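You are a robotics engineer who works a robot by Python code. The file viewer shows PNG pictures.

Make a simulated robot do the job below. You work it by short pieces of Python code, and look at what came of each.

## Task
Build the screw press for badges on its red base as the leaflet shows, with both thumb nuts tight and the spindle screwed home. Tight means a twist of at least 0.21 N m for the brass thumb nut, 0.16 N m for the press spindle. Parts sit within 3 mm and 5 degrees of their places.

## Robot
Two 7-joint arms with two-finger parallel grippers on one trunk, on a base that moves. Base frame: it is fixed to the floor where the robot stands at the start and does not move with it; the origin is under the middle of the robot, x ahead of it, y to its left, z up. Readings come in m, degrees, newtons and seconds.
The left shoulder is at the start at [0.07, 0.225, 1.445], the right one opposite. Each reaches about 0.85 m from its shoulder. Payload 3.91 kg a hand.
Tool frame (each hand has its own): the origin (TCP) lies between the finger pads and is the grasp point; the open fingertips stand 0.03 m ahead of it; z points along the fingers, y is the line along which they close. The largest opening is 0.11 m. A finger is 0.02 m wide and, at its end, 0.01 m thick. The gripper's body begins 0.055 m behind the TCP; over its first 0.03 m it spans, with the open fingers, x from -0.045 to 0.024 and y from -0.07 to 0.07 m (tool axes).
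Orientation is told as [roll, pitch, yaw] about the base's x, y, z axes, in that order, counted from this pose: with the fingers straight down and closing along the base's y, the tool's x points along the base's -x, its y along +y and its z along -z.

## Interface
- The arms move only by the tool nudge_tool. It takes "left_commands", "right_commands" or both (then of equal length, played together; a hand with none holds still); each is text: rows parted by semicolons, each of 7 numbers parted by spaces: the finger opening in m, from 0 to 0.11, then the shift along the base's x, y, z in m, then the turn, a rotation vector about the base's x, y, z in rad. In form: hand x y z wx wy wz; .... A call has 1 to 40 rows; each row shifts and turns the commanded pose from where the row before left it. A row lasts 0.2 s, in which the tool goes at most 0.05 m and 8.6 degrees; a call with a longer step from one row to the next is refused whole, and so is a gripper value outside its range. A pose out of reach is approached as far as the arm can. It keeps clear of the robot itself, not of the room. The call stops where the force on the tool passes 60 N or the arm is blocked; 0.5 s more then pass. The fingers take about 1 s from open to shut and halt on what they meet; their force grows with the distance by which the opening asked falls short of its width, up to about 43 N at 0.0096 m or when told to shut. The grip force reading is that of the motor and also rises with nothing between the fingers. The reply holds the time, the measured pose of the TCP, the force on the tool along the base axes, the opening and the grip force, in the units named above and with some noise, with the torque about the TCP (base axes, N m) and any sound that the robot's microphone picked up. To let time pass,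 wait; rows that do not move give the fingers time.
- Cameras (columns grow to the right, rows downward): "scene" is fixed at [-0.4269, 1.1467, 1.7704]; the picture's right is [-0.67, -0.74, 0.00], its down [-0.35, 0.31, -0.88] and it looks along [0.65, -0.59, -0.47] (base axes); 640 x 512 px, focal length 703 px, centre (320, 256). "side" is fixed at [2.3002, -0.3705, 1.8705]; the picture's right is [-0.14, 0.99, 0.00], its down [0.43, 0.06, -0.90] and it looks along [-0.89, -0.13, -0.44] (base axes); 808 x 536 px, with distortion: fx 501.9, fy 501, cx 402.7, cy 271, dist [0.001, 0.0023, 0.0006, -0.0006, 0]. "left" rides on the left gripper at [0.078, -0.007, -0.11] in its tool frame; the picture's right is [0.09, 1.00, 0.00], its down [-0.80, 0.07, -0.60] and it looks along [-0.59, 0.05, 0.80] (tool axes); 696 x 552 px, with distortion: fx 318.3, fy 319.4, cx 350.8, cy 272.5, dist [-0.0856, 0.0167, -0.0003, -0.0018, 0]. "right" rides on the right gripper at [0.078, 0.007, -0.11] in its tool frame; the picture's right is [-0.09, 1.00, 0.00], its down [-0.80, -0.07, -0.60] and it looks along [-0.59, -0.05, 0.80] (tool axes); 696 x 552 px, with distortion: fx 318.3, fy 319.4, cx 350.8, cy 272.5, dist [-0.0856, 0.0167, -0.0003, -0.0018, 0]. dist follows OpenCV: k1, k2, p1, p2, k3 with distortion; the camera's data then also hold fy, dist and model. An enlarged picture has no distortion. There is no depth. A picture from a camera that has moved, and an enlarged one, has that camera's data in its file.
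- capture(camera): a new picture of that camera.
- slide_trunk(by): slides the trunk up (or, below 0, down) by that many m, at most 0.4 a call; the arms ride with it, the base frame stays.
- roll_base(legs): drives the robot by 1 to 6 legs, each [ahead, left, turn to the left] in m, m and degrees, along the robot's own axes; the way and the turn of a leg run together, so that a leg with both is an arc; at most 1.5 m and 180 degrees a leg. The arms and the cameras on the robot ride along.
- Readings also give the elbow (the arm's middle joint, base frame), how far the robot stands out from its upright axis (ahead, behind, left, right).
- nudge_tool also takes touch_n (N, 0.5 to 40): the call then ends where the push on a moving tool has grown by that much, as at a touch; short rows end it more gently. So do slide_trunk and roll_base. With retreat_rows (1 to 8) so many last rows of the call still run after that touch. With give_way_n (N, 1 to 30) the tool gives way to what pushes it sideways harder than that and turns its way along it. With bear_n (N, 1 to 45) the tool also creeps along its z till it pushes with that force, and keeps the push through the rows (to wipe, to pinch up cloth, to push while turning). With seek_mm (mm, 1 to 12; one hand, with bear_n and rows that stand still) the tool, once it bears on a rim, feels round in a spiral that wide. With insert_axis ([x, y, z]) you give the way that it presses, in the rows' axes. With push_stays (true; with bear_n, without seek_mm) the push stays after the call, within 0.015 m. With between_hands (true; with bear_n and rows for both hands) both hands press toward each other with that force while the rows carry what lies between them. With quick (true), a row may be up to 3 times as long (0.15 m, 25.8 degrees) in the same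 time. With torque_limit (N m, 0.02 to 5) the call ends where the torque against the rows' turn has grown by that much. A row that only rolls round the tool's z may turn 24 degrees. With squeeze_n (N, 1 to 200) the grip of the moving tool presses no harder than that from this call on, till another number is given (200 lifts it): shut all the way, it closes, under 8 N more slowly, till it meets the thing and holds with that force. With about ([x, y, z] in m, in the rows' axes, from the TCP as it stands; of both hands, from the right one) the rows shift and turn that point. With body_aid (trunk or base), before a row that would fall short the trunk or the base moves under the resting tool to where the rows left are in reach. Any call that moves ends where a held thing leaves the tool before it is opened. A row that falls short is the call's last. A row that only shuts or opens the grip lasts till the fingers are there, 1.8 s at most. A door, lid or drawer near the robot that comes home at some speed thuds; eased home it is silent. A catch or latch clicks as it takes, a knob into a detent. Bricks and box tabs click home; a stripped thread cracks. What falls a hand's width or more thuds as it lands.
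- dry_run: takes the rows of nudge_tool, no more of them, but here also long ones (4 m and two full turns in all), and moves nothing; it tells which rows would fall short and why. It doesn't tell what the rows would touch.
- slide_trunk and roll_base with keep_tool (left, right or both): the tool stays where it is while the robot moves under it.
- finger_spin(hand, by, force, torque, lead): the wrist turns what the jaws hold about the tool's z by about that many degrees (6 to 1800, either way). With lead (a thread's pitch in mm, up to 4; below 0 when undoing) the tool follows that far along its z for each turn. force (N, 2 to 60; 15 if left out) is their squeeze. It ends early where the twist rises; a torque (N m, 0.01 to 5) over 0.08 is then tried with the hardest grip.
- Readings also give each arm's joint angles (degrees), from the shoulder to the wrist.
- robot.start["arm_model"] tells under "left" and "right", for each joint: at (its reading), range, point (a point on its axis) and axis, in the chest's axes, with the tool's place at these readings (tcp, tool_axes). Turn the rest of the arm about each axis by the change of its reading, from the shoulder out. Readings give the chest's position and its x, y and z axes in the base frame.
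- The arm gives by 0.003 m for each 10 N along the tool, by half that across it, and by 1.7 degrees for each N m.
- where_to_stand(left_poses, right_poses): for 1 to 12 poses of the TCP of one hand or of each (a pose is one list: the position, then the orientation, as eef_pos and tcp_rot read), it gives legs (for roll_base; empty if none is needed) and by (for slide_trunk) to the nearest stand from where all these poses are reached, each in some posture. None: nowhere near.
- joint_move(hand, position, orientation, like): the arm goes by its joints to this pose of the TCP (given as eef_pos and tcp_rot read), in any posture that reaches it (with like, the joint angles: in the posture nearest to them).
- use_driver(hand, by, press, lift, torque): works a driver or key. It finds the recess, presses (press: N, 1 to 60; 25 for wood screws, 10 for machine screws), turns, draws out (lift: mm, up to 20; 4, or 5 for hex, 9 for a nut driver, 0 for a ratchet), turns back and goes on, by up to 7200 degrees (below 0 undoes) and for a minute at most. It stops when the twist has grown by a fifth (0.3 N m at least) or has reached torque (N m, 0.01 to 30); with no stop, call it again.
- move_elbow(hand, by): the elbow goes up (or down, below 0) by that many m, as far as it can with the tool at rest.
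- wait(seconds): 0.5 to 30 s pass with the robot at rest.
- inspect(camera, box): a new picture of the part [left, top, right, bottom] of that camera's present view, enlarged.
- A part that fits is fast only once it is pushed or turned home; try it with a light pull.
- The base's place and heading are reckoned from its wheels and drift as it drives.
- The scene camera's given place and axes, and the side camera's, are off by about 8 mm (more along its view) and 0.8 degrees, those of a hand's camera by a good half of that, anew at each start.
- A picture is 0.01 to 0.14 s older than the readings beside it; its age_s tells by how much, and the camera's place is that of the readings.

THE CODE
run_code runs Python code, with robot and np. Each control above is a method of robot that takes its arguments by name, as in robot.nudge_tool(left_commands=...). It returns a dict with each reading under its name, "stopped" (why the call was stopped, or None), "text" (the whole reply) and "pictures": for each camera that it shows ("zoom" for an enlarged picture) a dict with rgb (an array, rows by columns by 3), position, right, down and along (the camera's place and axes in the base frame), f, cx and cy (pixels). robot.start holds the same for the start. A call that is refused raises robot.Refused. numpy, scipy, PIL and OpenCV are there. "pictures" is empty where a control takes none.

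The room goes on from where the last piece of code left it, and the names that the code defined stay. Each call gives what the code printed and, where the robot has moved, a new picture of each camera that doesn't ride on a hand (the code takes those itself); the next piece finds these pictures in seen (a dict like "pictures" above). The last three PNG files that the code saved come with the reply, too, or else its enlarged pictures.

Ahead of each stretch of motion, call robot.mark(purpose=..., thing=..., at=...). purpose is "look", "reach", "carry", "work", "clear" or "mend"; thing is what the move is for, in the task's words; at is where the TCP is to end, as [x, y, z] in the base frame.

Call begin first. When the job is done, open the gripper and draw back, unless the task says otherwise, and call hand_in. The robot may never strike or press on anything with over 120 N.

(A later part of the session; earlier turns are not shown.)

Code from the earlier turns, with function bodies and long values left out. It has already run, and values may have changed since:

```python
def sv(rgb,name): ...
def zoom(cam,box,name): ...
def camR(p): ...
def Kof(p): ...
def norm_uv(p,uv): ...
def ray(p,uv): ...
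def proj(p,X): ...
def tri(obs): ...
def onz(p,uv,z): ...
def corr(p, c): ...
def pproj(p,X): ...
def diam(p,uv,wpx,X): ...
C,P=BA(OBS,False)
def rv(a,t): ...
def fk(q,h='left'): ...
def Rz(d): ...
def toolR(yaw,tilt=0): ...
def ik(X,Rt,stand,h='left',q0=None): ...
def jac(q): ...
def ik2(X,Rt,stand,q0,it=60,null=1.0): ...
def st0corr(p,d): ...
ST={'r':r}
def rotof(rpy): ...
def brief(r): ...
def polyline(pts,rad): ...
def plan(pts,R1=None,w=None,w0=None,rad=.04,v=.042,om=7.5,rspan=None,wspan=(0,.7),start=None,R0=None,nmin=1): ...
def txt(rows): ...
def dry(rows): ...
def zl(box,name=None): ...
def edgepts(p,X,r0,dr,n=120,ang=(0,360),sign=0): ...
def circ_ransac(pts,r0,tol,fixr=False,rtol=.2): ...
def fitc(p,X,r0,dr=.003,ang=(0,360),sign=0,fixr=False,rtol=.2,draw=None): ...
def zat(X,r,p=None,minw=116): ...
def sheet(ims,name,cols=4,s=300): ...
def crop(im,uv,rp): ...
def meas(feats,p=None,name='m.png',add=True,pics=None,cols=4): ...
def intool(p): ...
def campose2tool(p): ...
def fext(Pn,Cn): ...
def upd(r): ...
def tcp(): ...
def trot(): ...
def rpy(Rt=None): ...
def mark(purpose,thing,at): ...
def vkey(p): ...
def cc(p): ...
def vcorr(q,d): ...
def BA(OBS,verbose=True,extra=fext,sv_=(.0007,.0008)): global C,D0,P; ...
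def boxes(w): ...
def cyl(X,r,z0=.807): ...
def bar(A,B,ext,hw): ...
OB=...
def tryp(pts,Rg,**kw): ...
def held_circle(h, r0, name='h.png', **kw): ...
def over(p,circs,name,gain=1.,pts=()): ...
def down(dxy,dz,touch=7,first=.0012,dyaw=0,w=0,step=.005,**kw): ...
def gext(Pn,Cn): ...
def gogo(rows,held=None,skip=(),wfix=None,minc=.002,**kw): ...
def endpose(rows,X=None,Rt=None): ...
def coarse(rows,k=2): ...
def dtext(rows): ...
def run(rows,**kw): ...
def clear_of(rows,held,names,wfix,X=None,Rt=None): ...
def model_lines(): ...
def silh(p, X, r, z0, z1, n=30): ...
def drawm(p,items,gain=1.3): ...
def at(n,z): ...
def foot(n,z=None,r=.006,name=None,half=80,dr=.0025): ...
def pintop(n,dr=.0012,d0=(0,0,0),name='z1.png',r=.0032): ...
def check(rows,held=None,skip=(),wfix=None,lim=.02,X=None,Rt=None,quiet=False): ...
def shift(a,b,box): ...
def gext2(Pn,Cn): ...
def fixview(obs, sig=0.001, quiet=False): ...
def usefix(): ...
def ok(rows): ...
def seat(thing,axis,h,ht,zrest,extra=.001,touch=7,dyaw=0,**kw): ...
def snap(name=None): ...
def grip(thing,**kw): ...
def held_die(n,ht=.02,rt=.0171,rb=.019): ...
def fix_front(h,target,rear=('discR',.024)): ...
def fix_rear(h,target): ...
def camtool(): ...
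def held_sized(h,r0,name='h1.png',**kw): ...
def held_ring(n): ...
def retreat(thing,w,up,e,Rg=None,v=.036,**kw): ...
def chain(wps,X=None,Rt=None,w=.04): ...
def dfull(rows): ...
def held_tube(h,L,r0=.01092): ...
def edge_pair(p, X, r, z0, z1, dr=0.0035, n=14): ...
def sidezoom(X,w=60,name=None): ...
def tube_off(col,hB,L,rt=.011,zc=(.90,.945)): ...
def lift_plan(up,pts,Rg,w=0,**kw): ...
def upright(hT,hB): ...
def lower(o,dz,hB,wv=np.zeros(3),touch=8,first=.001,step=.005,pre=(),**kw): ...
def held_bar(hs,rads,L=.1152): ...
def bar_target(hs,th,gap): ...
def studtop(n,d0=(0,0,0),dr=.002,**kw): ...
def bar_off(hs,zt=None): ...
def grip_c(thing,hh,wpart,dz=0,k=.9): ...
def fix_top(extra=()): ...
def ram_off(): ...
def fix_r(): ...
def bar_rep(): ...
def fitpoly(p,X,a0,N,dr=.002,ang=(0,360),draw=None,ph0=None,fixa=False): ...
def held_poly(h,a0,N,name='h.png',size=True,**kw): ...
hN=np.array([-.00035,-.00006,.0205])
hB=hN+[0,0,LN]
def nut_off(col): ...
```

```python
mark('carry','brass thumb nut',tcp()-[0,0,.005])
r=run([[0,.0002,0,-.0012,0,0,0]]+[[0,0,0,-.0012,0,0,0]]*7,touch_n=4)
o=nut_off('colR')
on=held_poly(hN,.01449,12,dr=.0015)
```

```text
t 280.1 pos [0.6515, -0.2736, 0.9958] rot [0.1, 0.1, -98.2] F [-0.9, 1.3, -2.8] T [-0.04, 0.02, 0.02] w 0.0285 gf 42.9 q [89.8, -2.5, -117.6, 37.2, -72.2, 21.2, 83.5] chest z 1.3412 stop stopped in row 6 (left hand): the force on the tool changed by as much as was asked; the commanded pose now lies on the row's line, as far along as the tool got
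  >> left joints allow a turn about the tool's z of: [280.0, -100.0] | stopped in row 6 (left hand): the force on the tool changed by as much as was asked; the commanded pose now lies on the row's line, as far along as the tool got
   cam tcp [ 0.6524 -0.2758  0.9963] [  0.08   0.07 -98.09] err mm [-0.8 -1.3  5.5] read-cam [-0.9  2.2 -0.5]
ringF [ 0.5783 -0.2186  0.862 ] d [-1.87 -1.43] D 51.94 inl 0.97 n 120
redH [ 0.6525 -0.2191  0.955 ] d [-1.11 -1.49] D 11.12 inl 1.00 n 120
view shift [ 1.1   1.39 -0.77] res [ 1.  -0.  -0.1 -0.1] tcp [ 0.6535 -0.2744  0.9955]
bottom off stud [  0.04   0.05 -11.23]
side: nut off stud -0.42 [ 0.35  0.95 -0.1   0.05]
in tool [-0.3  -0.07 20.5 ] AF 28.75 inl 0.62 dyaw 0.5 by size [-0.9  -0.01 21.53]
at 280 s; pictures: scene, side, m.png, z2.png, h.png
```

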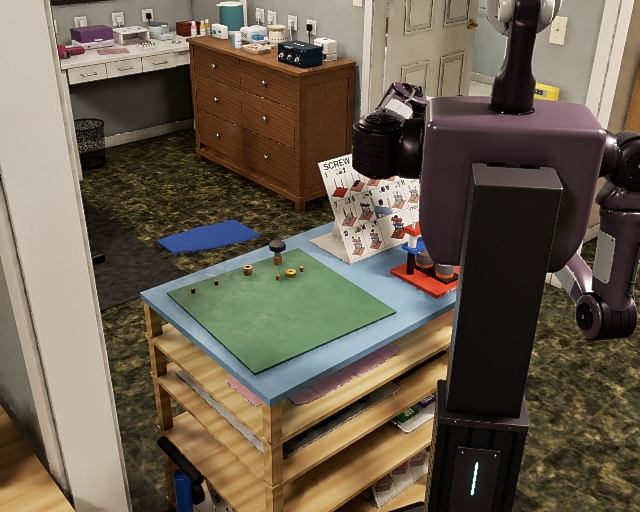

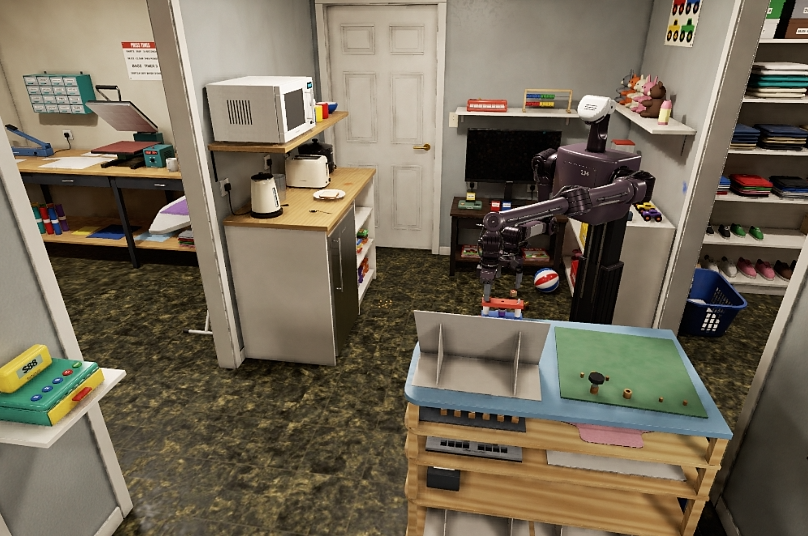

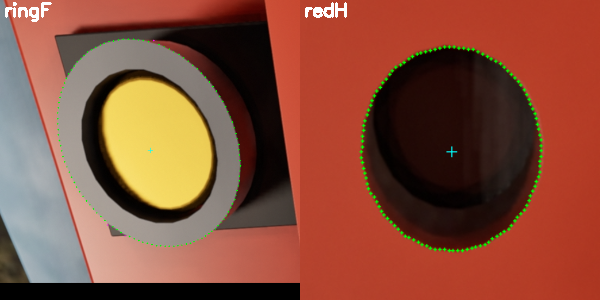

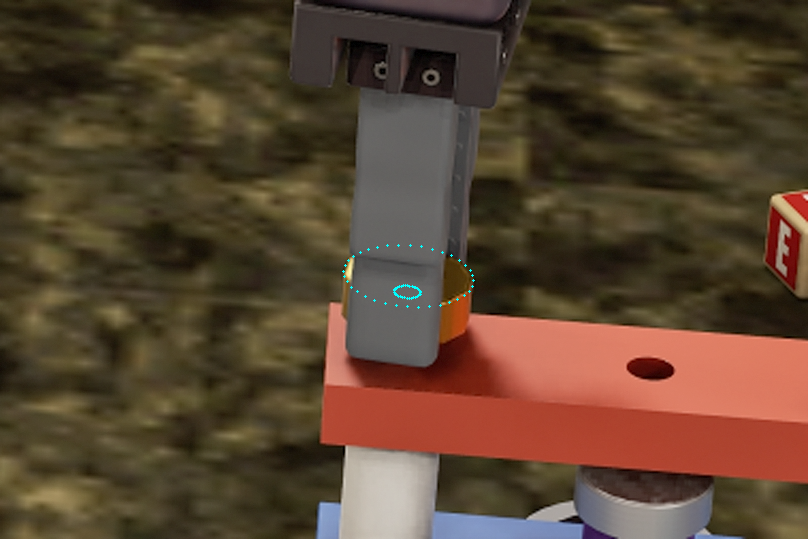

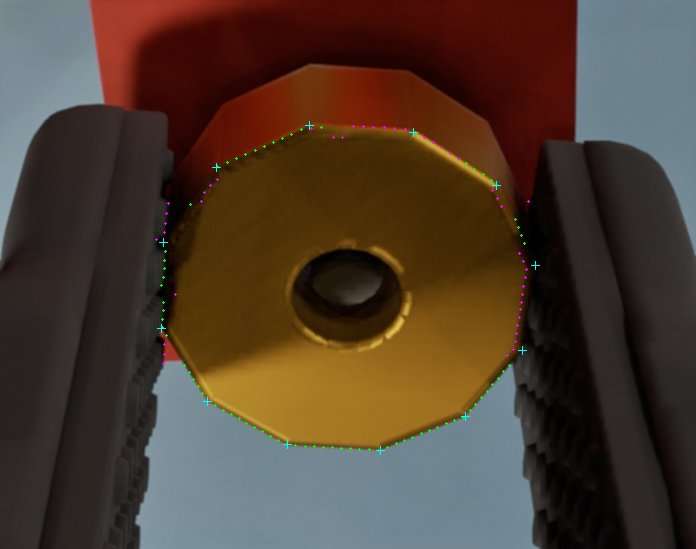

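```python
mark('work','brass thumb nut',tcp()-[0,0,.0046])
r=upd(robot.finger_spin(hand='left',by=1800,force=15,torque=0.30,lead=1.25))
print(r['text'])
snap('l.png');print(tcp(),rpy())
s=sidezoom(np.r_[P['colR'][:2],.975],50,'z2.png')
```

```text
time_s: 344.2
left_eef_pos: [0.6522, -0.2744, 0.9918]
left_tcp_rot: [-0.3, 0.2, 1.0]
left_ft_force: [-0.2, 0.0, -0.3]
left_mean force: [0.39, -0.67, 0.07]
left_ft_torque: [0.0, -0.01, 0.0]
left_width: 0.0451
left_finger_force: 0.0
left_joint angles: [98.7, -3.9, -140.1, 49.9, -51.4, 37.2, -157.1]
left_elbow: [0.5757, 0.0038, 1.3689]
right_eef_pos: [0.3518, -0.1892, 0.9154]
right_tcp_rot: [0.0, 0.1, -48.4]
right_ft_force: [-0.3, 0.4, 0.5]
right_mean force: [-0.19, 0.06, 0.34]
right_ft_torque: [0.0, -0.02, 0.01]
right_width: 0.1098
right_finger_force: 0.0
right_joint angles: [-11.8, 2.2, -19.7, 115.1, -8.8, -103.3, 28.3]
right_elbow: [0.0303, -0.0248, 1.0432]
trunk travel left (down, up): [-0.837, 0.103]
robot x, y, heading: [0.1908, 0.1451, -48.6]
stands out: [0.682, 0.265, 0.287, 0.293]
chest position: [0.1912, 0.1459, 1.3412]
chest axes: [[0.6634, -0.7483, -0.0038], [0.7483, 0.6634, 0.0003], [0.0023, -0.003, 1.0]]
fingers rolled: 1160.0
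strokes: 7
[ 0.6518 -0.2756  0.9912] [-0.3293  0.1565  1.0909]
at 344 s; pictures: scene, side, l.png, z2.png
```

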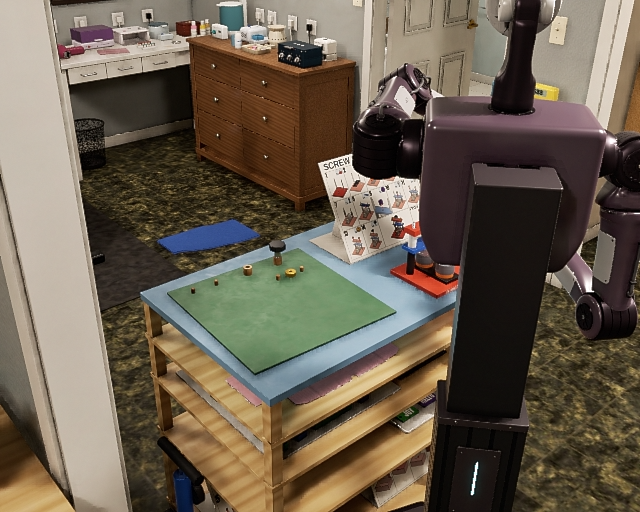

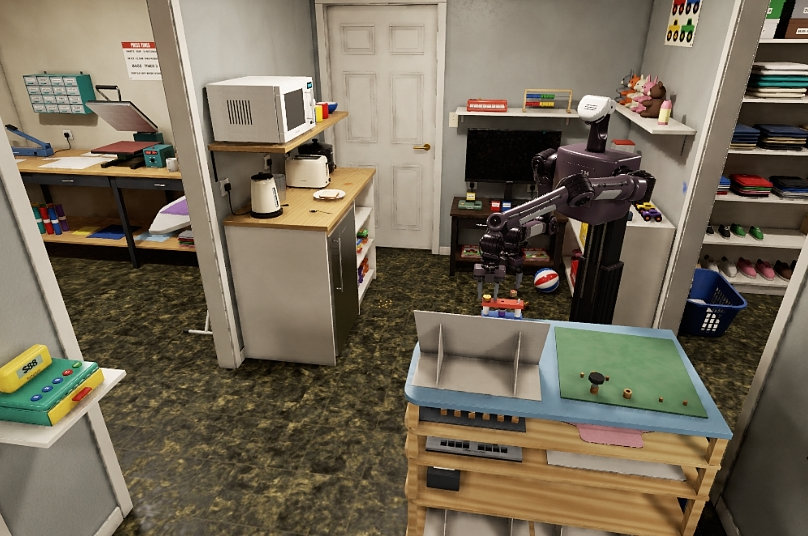

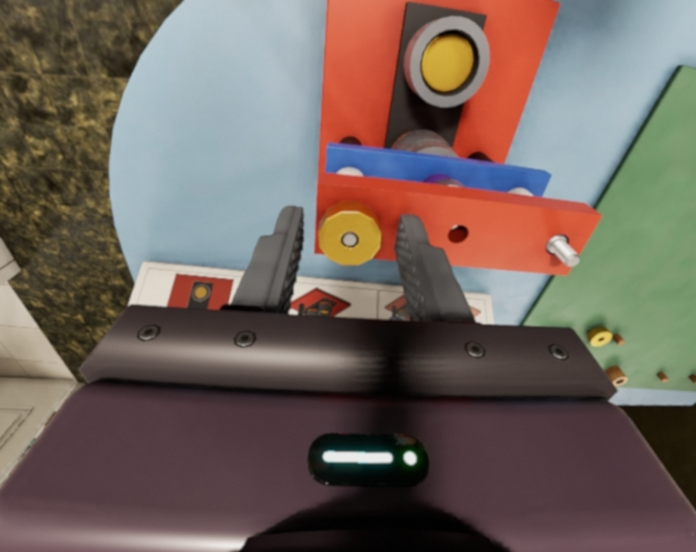

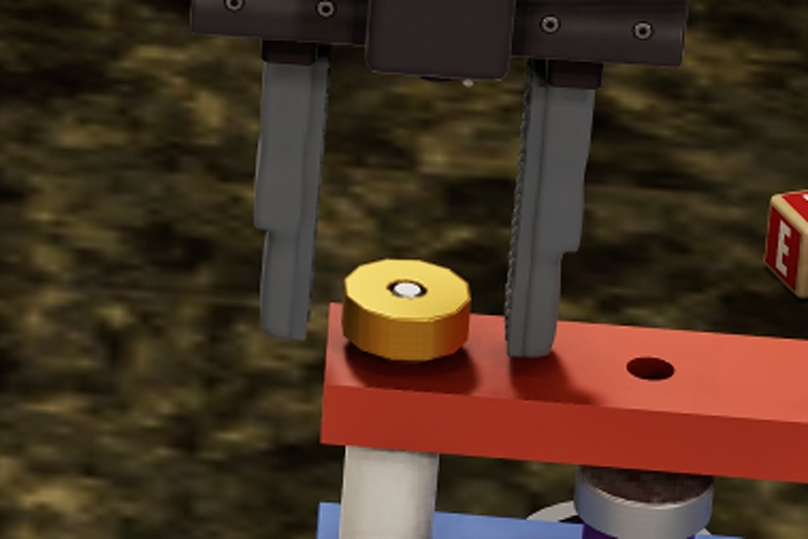

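```python
print({k:v for k,v in r.items() if k not in('text','pictures') and not k.startswith(('right','left','chest'))})
def nut_side(col,z0=.971):
    s=sidezoom(np.r_[P[col][:2],.968],40)
    im=s['rgb'].copy();o=fitpoly(s,np.r_[P[col][:2],z0],.01445,12,dr=.002,draw=im)
    st=fitc(s,P[col],.00295,dr=.0012,draw=im,fixr=True);sv(im,'z2.png')
    q=cc(s);d=(P[col]-q['position']);k=d[2]/d[0]
    print('nut',np.round((o['X']-P[col])*1000,2),'AF %.2f ph %.1f inl %.2f'%(o['a']*2000,o['ph'],o['inl']),'stud',np.round((st['X']-P[col])*1000,2),'=> nut top over stud top %.2f'%(((z0-P[col][2])-(o['X'][0]-st['X'][0])*k)*1000));return o
o=nut_side('colR')
z=zat(P['colR'],.022);im=z['rgb'].copy();o2=fitpoly(z,np.r_[tcp()[:2],.971],.01445,12,dr=.0025,draw=im);print(o2);sv(im,'z1.png')
```

```text
{'stopped': None, 'time_s': 344.2, 'trunk travel left (down, up)': [-0.837, 0.103], 'robot x, y, heading': [0.1908, 0.1451, -48.6], 'stands out': [0.682, 0.265, 0.287, 0.293], 'fingers rolled': 1160.0, 'strokes': 7}
nut [-0.81 -0.05  0.24] AF 28.45 ph 5.8 inl 0.69 stud [-1.13  0.04  0.  ] => nut top over stud top 0.07
{'X': array([ 0.6523, -0.2762,  0.971 ]), 'a': np.float64(0.014386330059226144), 'ph': np.float64(5.196116564347422), 'inl': np.float64(0.6083333333333333)}
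at 344 s; pictures: z2.png, z1.png
```

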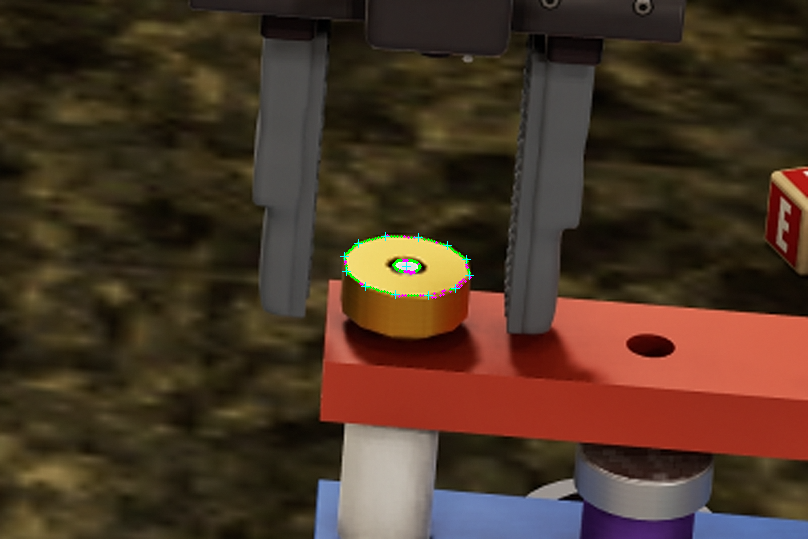

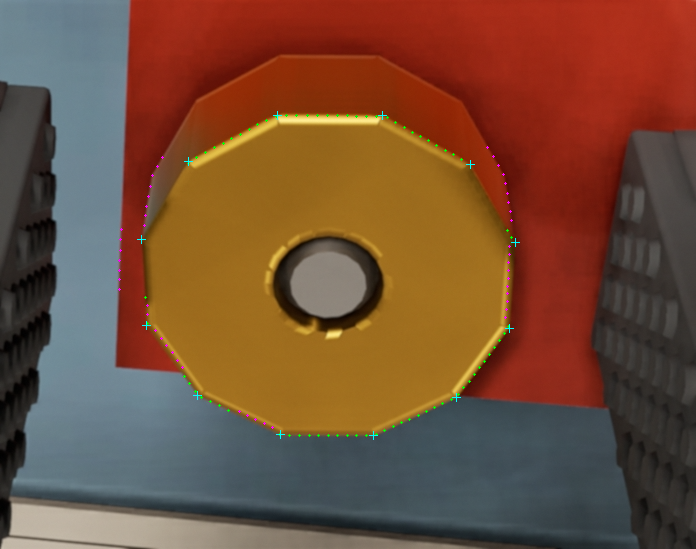

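```python
mark('work','brass thumb nut',tcp()-[0,0,.001])
r=upd(robot.finger_spin(hand='left',by=900,force=15,torque=0.30,lead=1.25))
brief(r)
snap('l.png');print(tcp(),rpy())
o=nut_side('colR',.970)
```

```text
t 392.8 pos [0.6525, -0.2749, 0.9922] rot [-0.4, 0.7, 98.8] F [0.1, -0.2, -0.3] T [0.0, -0.02, 0.01] w 0.0448 gf 0.0 q [88.0, -1.0, -111.8, 37.3, -73.9, 15.3, -81.7] chest z 1.3412 stop the twist at the wrist rose to the torque asked for
  >> fingers rolled: 437.0 | strokes: 5 | stopped: the twist at the wrist rose to the torque asked for
[ 0.6537 -0.2748  0.9924] [-0.4607  0.7848 98.85  ]
nut [ 0.61  0.63 -0.76] AF 30.12 ph 3.2 inl 0.35 stud [-0.74 -0.61  0.  ] => nut top over stud top -1.49
at 393 s; pictures: scene, side, l.png, z2.png
```

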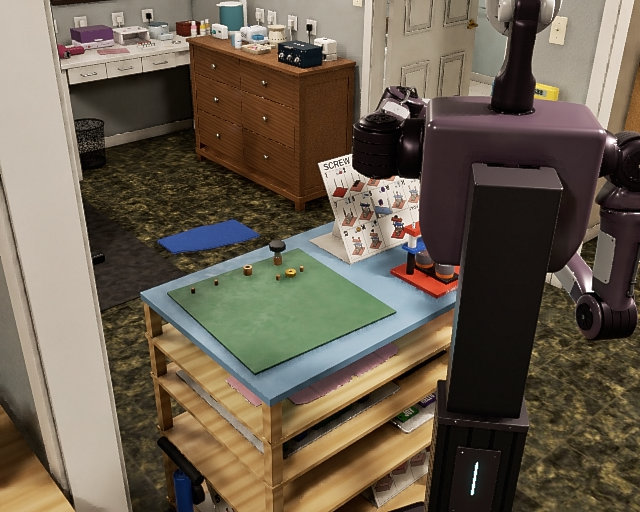

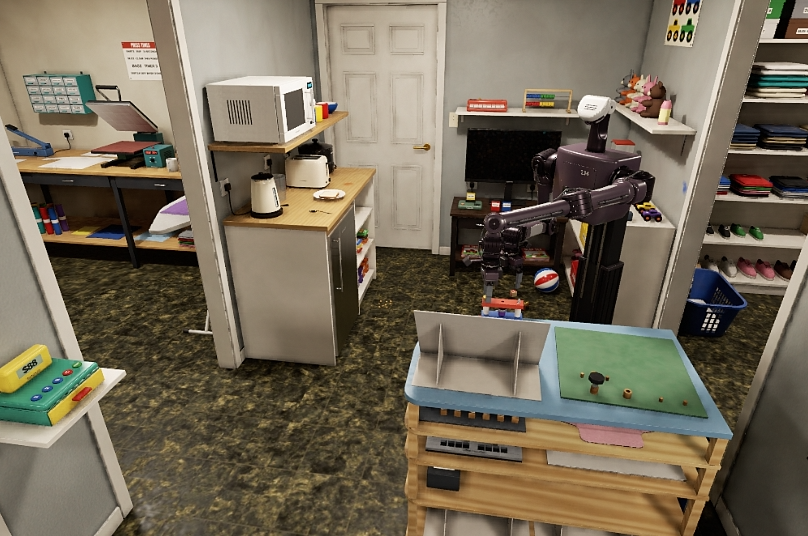

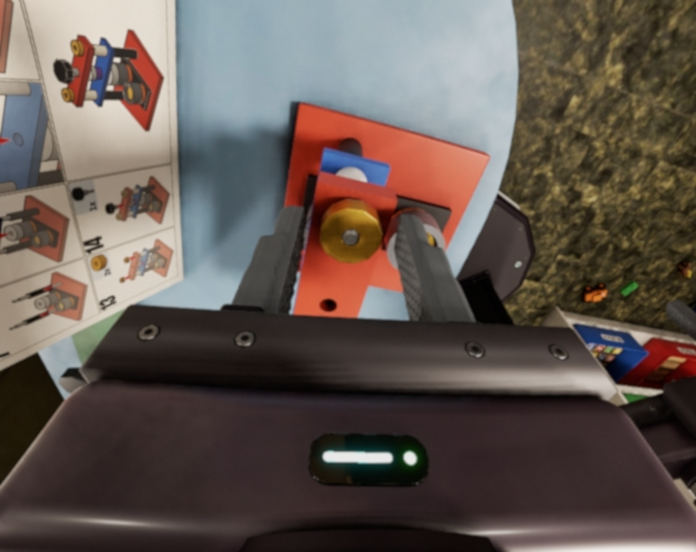

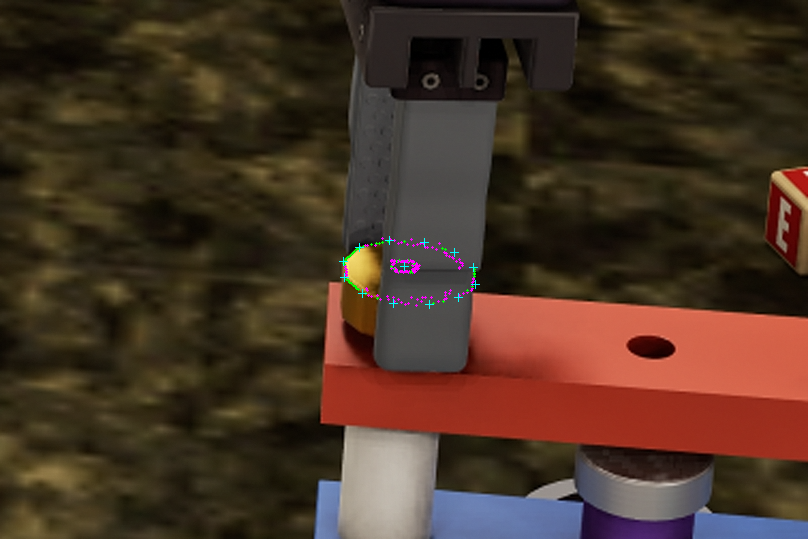

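```python
ST['w']=.045
OB['nutR']=cyl(np.r_[P['colR'][:2],.970],.015,.955)
X=tcp();e=X+[0,0,.026]
mark('clear','brass thumb nut',e)
rows1=[[.045,0,0,.011,0,0,0],[.045,0,0,.015,0,0,0]]
tg=P['nut1']+[0,0,.0315+.016]
Rg=toolR(-110)
rows2=plan([[0.69,-0.2,1.03],[0.745,-0.06,1.02],[0.84,0.08,0.94],tg+[0,0,.02],tg],Rg,w=.048,w0=.045,rad=.05,start=e,om=8.2,rspan=(0,4))
print(len(rows2));check(rows1+rows2,skip=('nutR',));print(dfull(rows1+rows2))
print(np.round(np.degrees(np.sum([r_[4:] for r_ in rows2],0)),1),max(np.degrees(np.linalg.norm(r_[4:])) for r_ in rows2))
```

```text
21
23 rows; near: redP/tip 9mm@0, spin/finger 12mm@22, colR/tip 16mm@0, spin/tip 17mm@22, nut1/tip 18mm@22
every row is in reach
[ -0.5   1.1 151.1] 8.040475118916364
at 393 s; pictures: scene, side
```

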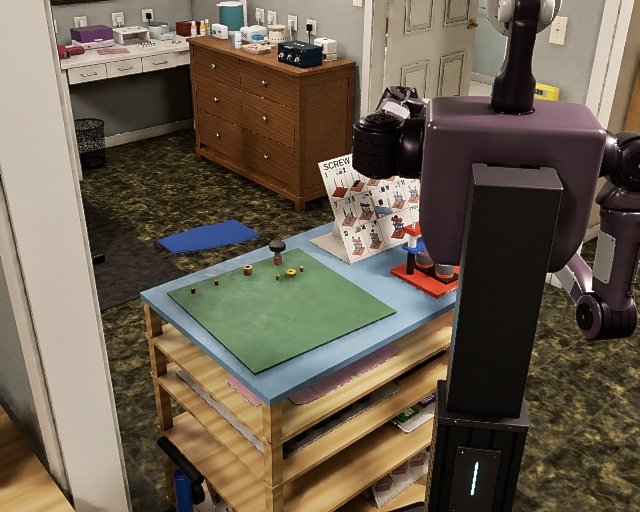

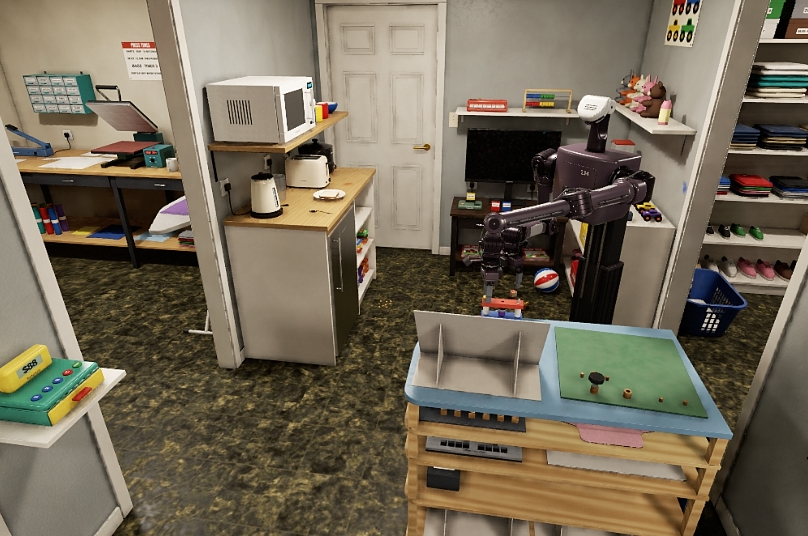

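```python
zs_=zoom('scene',[262,240,332,296]);zs_['cam']='scene';zs_['st0']=True
im=zs_['rgb'].copy();o=fitpoly(zs_,P['nut1'],.01445,12,dr=.003,draw=im);print(o);o=fitpoly(zs_,o['X'],.01445,12,dr=.0015,draw=im);print(o);sv(im,'z1.png')
for yw in (-160,-145,-130,-115,-100,-85):
    print(yw,end=' ');check([[.042,0,0,-.027,0,0,0]],skip=('nut1',),X=np.r_[P['nut1'][:2],.869],Rt=toolR(yw),lim=.03)
```

```text
Traceback (most recent call last):
  File "code154", line 2, in <module>
    zs_=zoom('scene',[262,240,332,296]);zs_['cam']='scene';zs_['st0']=True
TypeError: zoom() missing 1 required positional argument: 'name'
at 393 s; pictures: none, as the robot has not moved
```

```python
zs_=robot.inspect(camera='scene',box=[262,240,332,296])['pictures']['zoom'];zs_['cam']='scene';zs_['st0']=True
im=zs_['rgb'].copy();o=fitpoly(zs_,P['nut1'],.01445,12,dr=.003);print(o);o=fitpoly(zs_,o['X'],.01445,12,dr=.0015,draw=im);print(o);sv(im,'z1.png')
for yw in (-160,-145,-130,-115,-100,-85):
    print(yw,end=' ');check([[.042,0,0,-.027,0,0,0]],skip=('nut1',),X=np.r_[P['nut1'][:2],.869],Rt=toolR(yw),lim=.03)
```

```text
{'X': array([0.8617, 0.0958, 0.821 ]), 'a': np.float64(0.014625901817456594), 'ph': np.float64(11.735855688957159), 'inl': np.float64(0.5083333333333333)}
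{'X': array([0.8617, 0.0958, 0.821 ]), 'a': np.float64(0.014626615933733675), 'ph': np.float64(11.582563141250679), 'inl': np.float64(0.5083333333333333)}
-160 1 rows; near: peg0/tip 2mm@0, peg1/tip 3mm@0, peg0/finger 21mm@0, peg1/finger 21mm@0
-145 1 rows; near: peg0/tip 7mm@0, peg1/tip 11mm@0, peg0/finger 22mm@0, spin/finger 23mm@0, peg1/finger 23mm@0, spin/tip 26mm@0, spin/body 28mm@0
-130 1 rows; near: peg0/tip 15mm@0, spin/finger 17mm@0, peg1/tip 17mm@0, spin/tip 21mm@0, peg0/finger 25mm@0, peg1/finger 27mm@0, spin/body 28mm@0
-115 1 rows; near: spin/finger 15mm@0, spin/tip 20mm@0, peg0/tip 21mm@0, peg1/tip 23mm@0, spin/body 28mm@0, peg0/finger 29mm@0
-100 1 rows; near: spin/finger 16mm@0, spin/tip 21mm@0, peg0/tip 27mm@0, spin/body 28mm@0, peg1/tip 29mm@0
-85 1 rows; near: spin/finger 15mm@0, spin/tip 20mm@0, peg1/tip 24mm@0, spin/body 28mm@0, peg0/tip 30mm@0
at 393 s; pictures: z1.png
```

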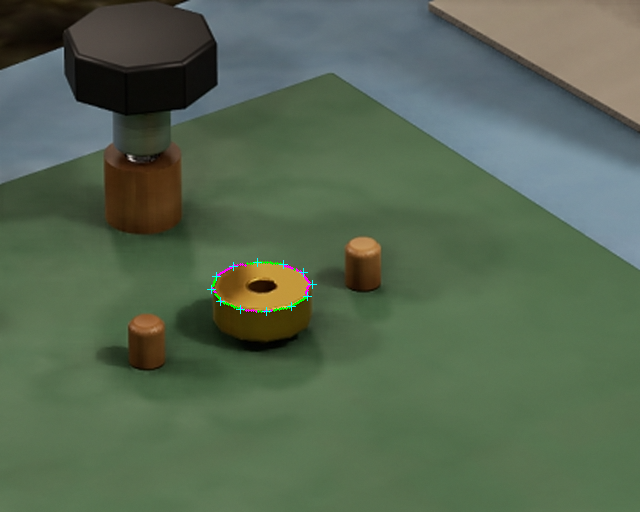

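```python
X=tcp();e=X+[0,0,.026]
mark('clear','brass thumb nut',e)
r=gogo(rows1,skip=('nutR',))
Rg=toolR(-108.4)
rows2=plan([[0.69,-0.2,1.03],[0.745,-0.06,1.02],[0.84,0.08,0.94],tg+[0,0,.02],tg],Rg,w=.046,w0=.045,rad=.05,om=8.2,rspan=(0,4))
mark('reach','brass thumb nut',tg)
r=gogo(rows2)
sv(ST['pic']['rgb'],'l.png')
o=nut_side('colR',.970)
z=zat(P['nut1'],.024);im=z['rgb'].copy();o=fitpoly(z,P['nut1'],.0144,12,dr=.0025);o=fitpoly(z,o['X'],.0144,12,dr=.0012,draw=im);print(o);sv(im,'z1.png')
```

```text
2 rows; near: redP/tip 9mm@0, colR/tip 16mm@0
every row is in reach
t 393.5 pos [0.6522, -0.2737, 1.019] rot [-0.5, 0.7, 98.8] F [-0.3, 0.2, 0.5] T [0.02, 0.01, 0.02] w 0.0448 gf 0.0 q [92.2, 0.5, -112.8, 41.6, -75.1, 17.6, -79.5] chest z 1.3375 stop None
  >> left joints allow a turn about the tool's z of: [120.0, -260.0]
   cam tcp [ 0.6527 -0.2744  1.0198] [-0.42  0.81 98.73] err mm [-1.   0.5  1.4] read-cam [-0.5  0.7 -0.8]
21 rows; near: spin/finger 13mm@20, nut1/tip 17mm@20, spin/tip 18mm@20, nutR/tip 20mm@0
every row is in reach
t 398.6 pos [0.8612, 0.0954, 0.8669] rot [-0.1, 0.0, -108.8] F [0.9, 0.0, 0.3] T [-0.03, -0.01, -0.01] w 0.0457 gf 0.1 q [76.9, 57.4, -112.1, 65.3, -56.6, 6.6, 41.1] chest z 1.3359 stop None
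  >> left joints allow a turn about the tool's z of: [230.0, -140.0]
   cam tcp [0.862  0.0945 0.8677] [  -0.2    -0.09 -108.67] err mm [ 0.  -1.  -0.8] read-cam [-0.8  0.9 -0.8]
nut [-0.06 -0.05 -0.76] AF 28.42 ph 5.8 inl 0.61 stud [-1.2   0.05  0.  ] => nut top over stud top -1.38
{'X': array([0.8612, 0.0942, 0.821 ]), 'a': np.float64(0.014350960277617623), 'ph': np.float64(11.28681508035899), 'inl': np.float64(0.725)}
at 399 s; pictures: scene, side, l.png, z2.png, z1.png
```

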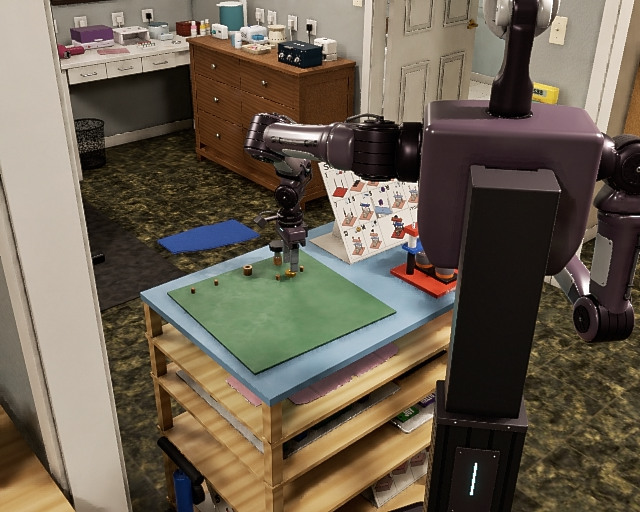

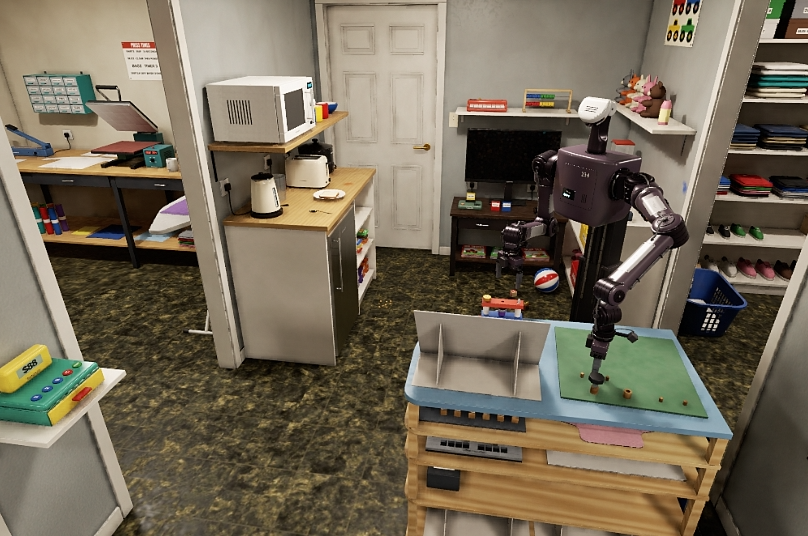

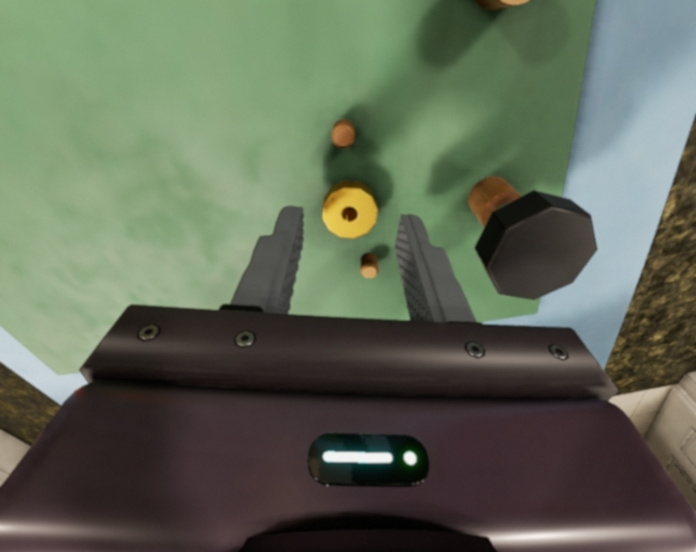

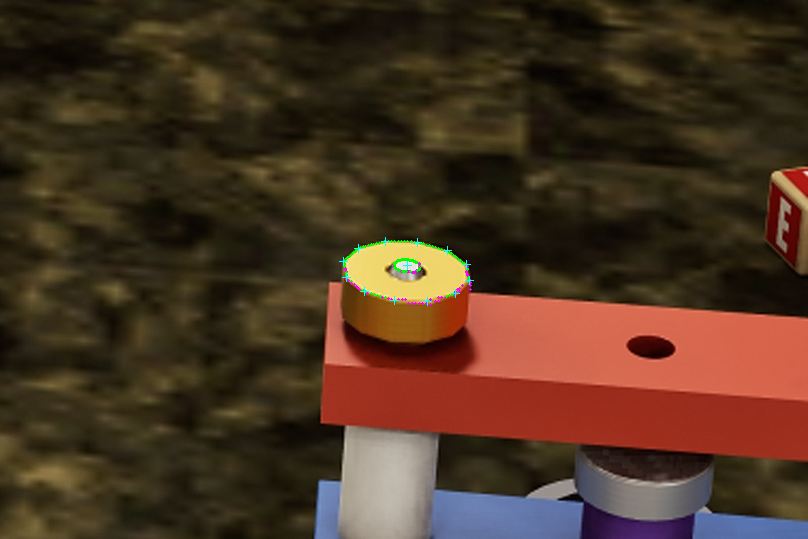

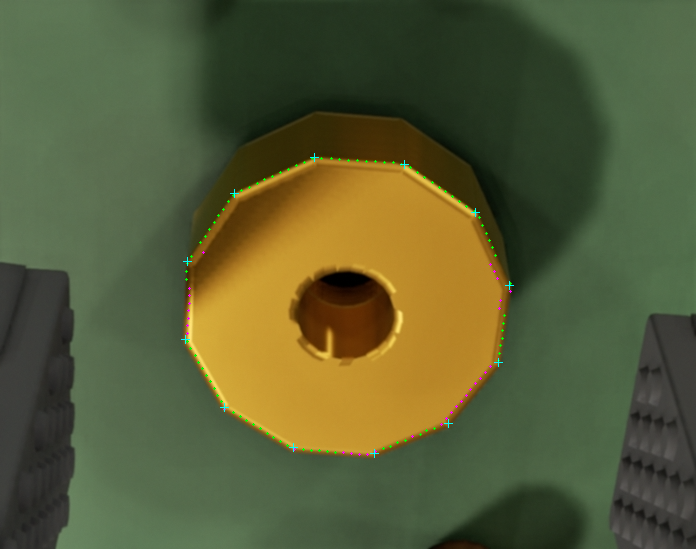

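```python
Xn=o['X'].copy()
tg=np.r_[Xn[:2],.8418]
mark('reach','brass thumb nut',tg)
d=tg-tcp();print(d)
rows=[[.042,d[0],d[1],d[2]*.35,0,0,0],[.042,0,0,d[2]*.45,0,0,0],[.042,0,0,d[2]*.2,0,0,0]]
r=run(rows)
hh=trot().T@(Xn-tcp());on=held_poly(hh,.0144,12,dr=.0015);oh=held_circle(on['h'],.0043,dr=.001,name='h1.png')
```

```text
[-0.0008 -0.0003 -0.0259]
t 399.7 pos [0.86, 0.0938, 0.8414] rot [0.1, -0.2, -108.9] F [-1.1, -0.4, -0.3] T [0.0, 0.0, 0.01] w 0.0418 gf 0.1 q [73.2, 55.1, -112.0, 62.0, -53.2, 7.2, 40.9] chest z 1.3359 stop None
  >> left joints allow a turn about the tool's z of: [230.0, -150.0]
   cam tcp [0.8611 0.0947 0.8428] [   0.19   -0.22 -108.77] err mm [-0.   0.5  1. ] read-cam [-1.1 -0.9 -1.4]
in tool [ 0.82  0.39 21.87] AF 28.49 inl 0.60 dyaw 0.1 by size [ 0.02  0.48 23.26]
in tool [ 0.82  0.79 21.87] D 8.71 inl 0.55
at 400 s; pictures: scene, side, h.png, h1.png
```

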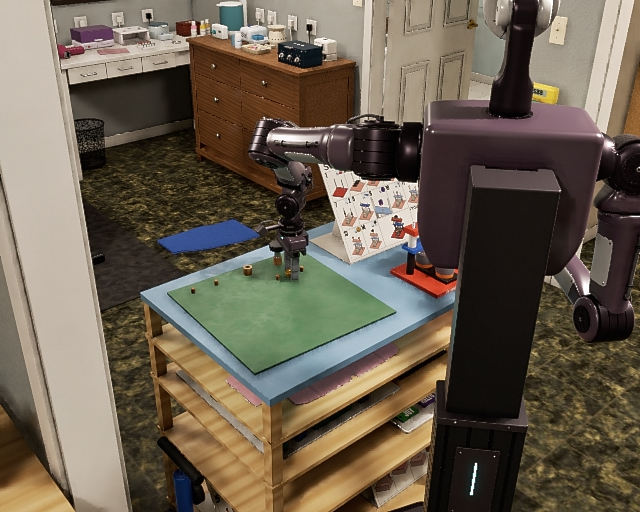

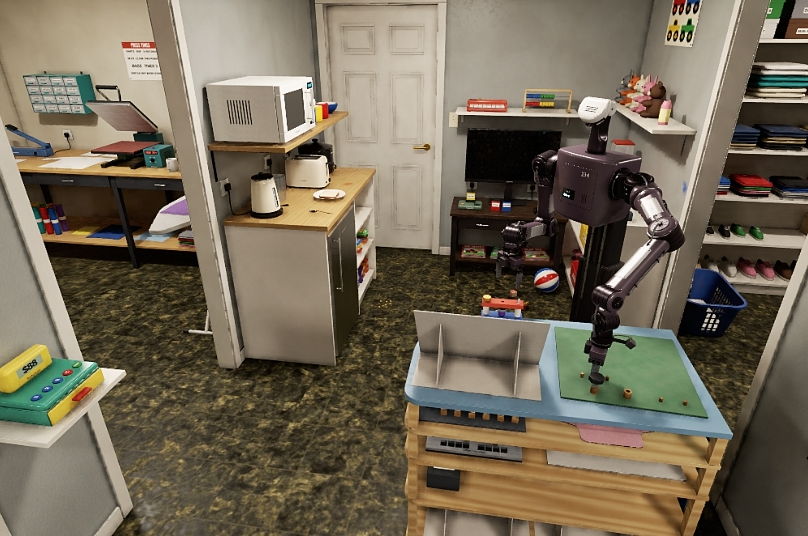

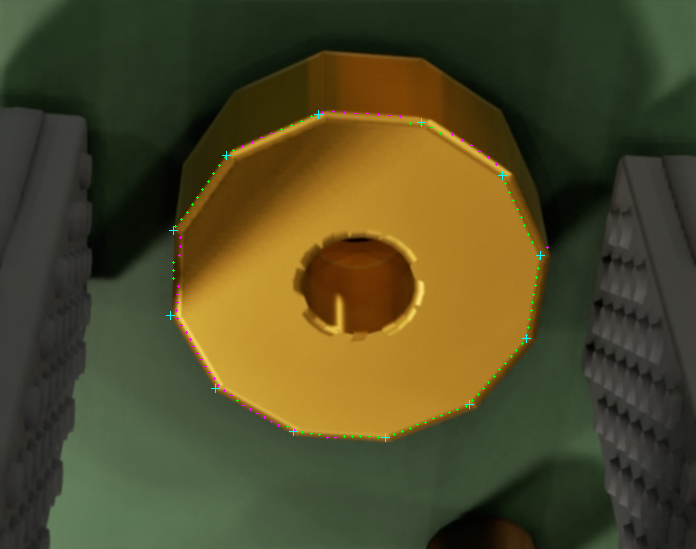

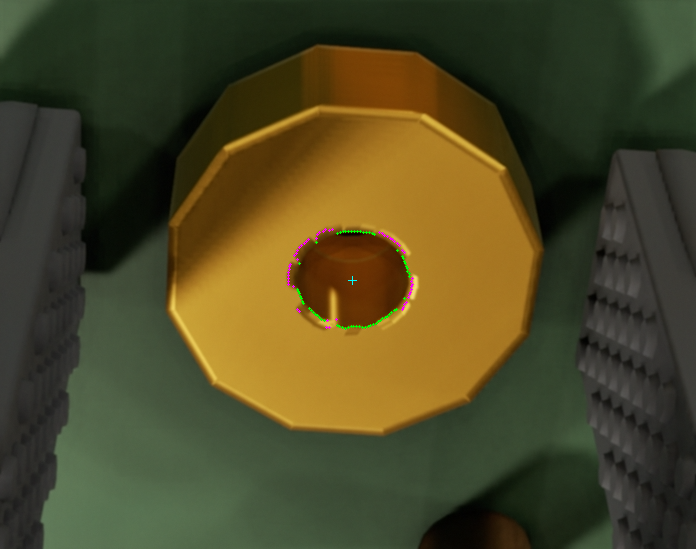

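```python
sh=trot()@np.array([.0007,.0005,.0010]);mark('reach','brass thumb nut',tcp()+sh)
r=run([[.036,*sh,0,0,0],[0,0,0,0,0,0,0]])
on=held_poly(np.array([0,0,tcp()[2]-.8212]),.0144,12,dr=.0015)
oh=held_circle(on['h'],.0043,dr=.001,name='h1.png')
```

```text
t 400.6 pos [0.8614, 0.0945, 0.8405] rot [0.1, 0.2, -108.7] F [0.0, -0.1, -0.7] T [0.02, -0.03, 0.0] w 0.0287 gf 42.8 q [73.0, 54.6, -112.1, 61.3, -53.4, 7.1, 40.9] chest z 1.3359 stop None
  >> left joints allow a turn about the tool's z of: [230.0, -150.0]
   cam tcp [0.8622 0.0957 0.841 ] [   0.11    0.14 -108.65] err mm [ 0.3  0.5 -0.8] read-cam [-0.8 -1.2 -0.5]
in tool [ 0.03 -0.07 19.83] AF 28.75 inl 0.54 dyaw 0.6 by size [-0.09 -0.06 20.03]
in tool [-0.21  0.01 19.83] D 8.73 inl 0.56
at 401 s; pictures: scene, side, h.png, h1.png
```

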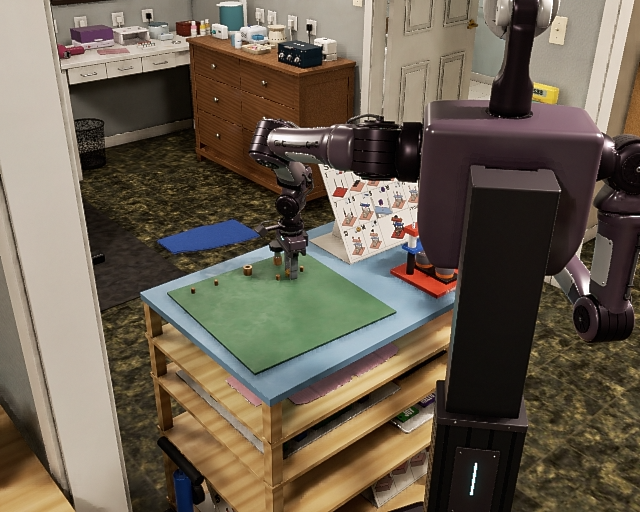

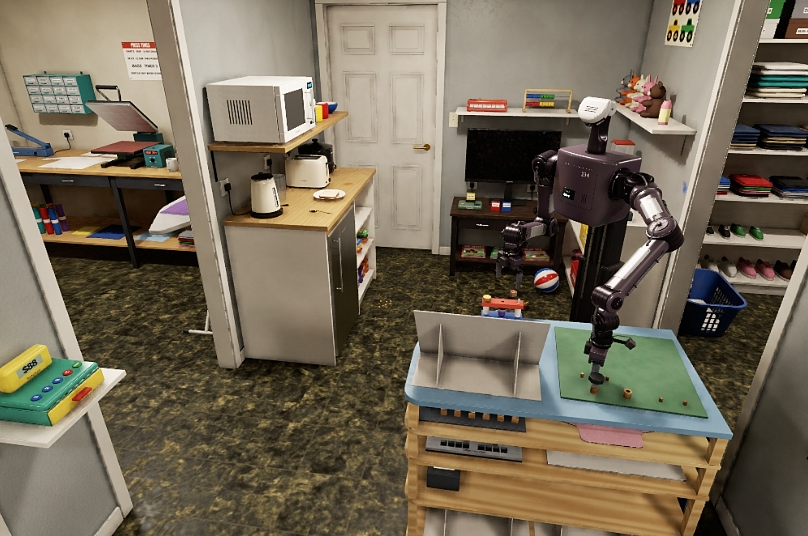

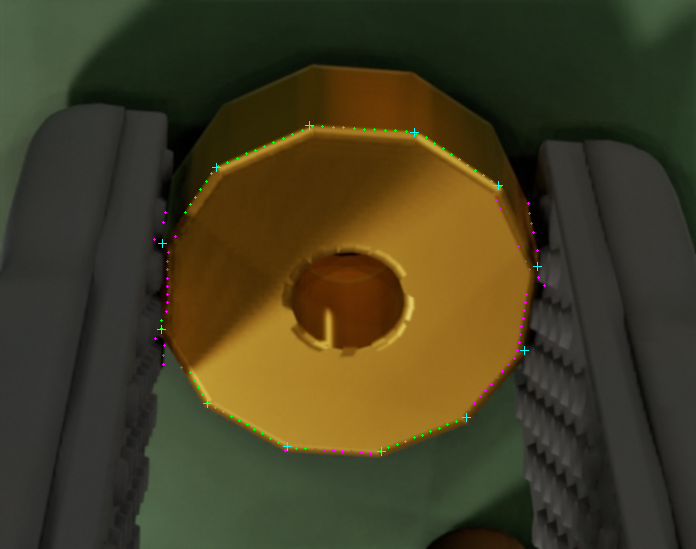

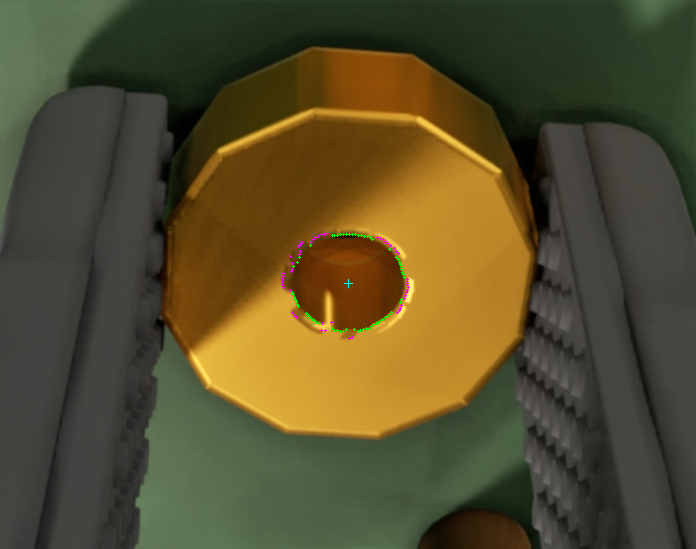

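```python
OB.pop('nut1',None)
hN=np.array([-.0001,-.00005,.020]);LN=.015;hB=hN+[0,0,LN]
Rg=toolR(-95)
tgt=P['colL']+[0,0,.0035]-Rg@hB
X=tcp()
rows=lift_plan(.016,[X+[0,0,.04],[0.70,-0.10,1.02],tgt+[.008,.012,.008],tgt],Rg,rad=.04)
mark('carry','brass thumb nut',tgt)
r=gogo(rows,held=('cyl',hN,.015,LN),wfix=.03)
sv(ST['pic']['rgb'],'l.png')
o=nut_off('colL')
z=zat(np.r_[P['colL'][:2],.96],.022);sv(drawm(z,[('c',np.r_[P['colL'][:2],.955],.0065)]),'z1.png')
```

```text
12 rows; near: colL/held 3mm@11, colL/tip 11mm@11, peg1/held 18mm@0, redP/held 19mm@11
every row is in reach
t 404.0 pos [0.6537, -0.1601, 1.0084] rot [-0.3, -0.3, -95.0] F [0.3, -0.3, -0.8] T [-0.02, -0.01, 0.02] w 0.0287 gf 43.3 q [96.1, 26.7, -111.7, 81.8, -71.6, 8.1, 98.8] chest z 1.3376 stop None
  >> left joints allow a turn about the tool's z of: [290.0, -80.0]
   cam tcp [ 0.6535 -0.1595  1.0087] [ -0.38  -0.29 -94.95] err mm [-0.7 -0.1 -0.6] read-cam [ 0.2 -0.6 -0.3]
ringF [ 0.5783 -0.2181  0.862 ] d [-1.87 -0.98] D 51.88 inl 0.78 n 120
redH [ 0.6526 -0.2181  0.955 ] d [-0.98 -0.54] D 10.98 inl 1.00 n 120
view shift [ 1.    0.19 -0.45] res [ 1.4 -1.1 -0.2  0.2] tcp [ 0.6545 -0.1593  1.0082]
bottom off stud [ 0.08 -0.06  2.44]
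side: nut off stud 0.70 [ 0.43 -0.18  1.11 -0.27]
at 404 s; pictures: scene, side, m.png, z2.png, z1.png
```

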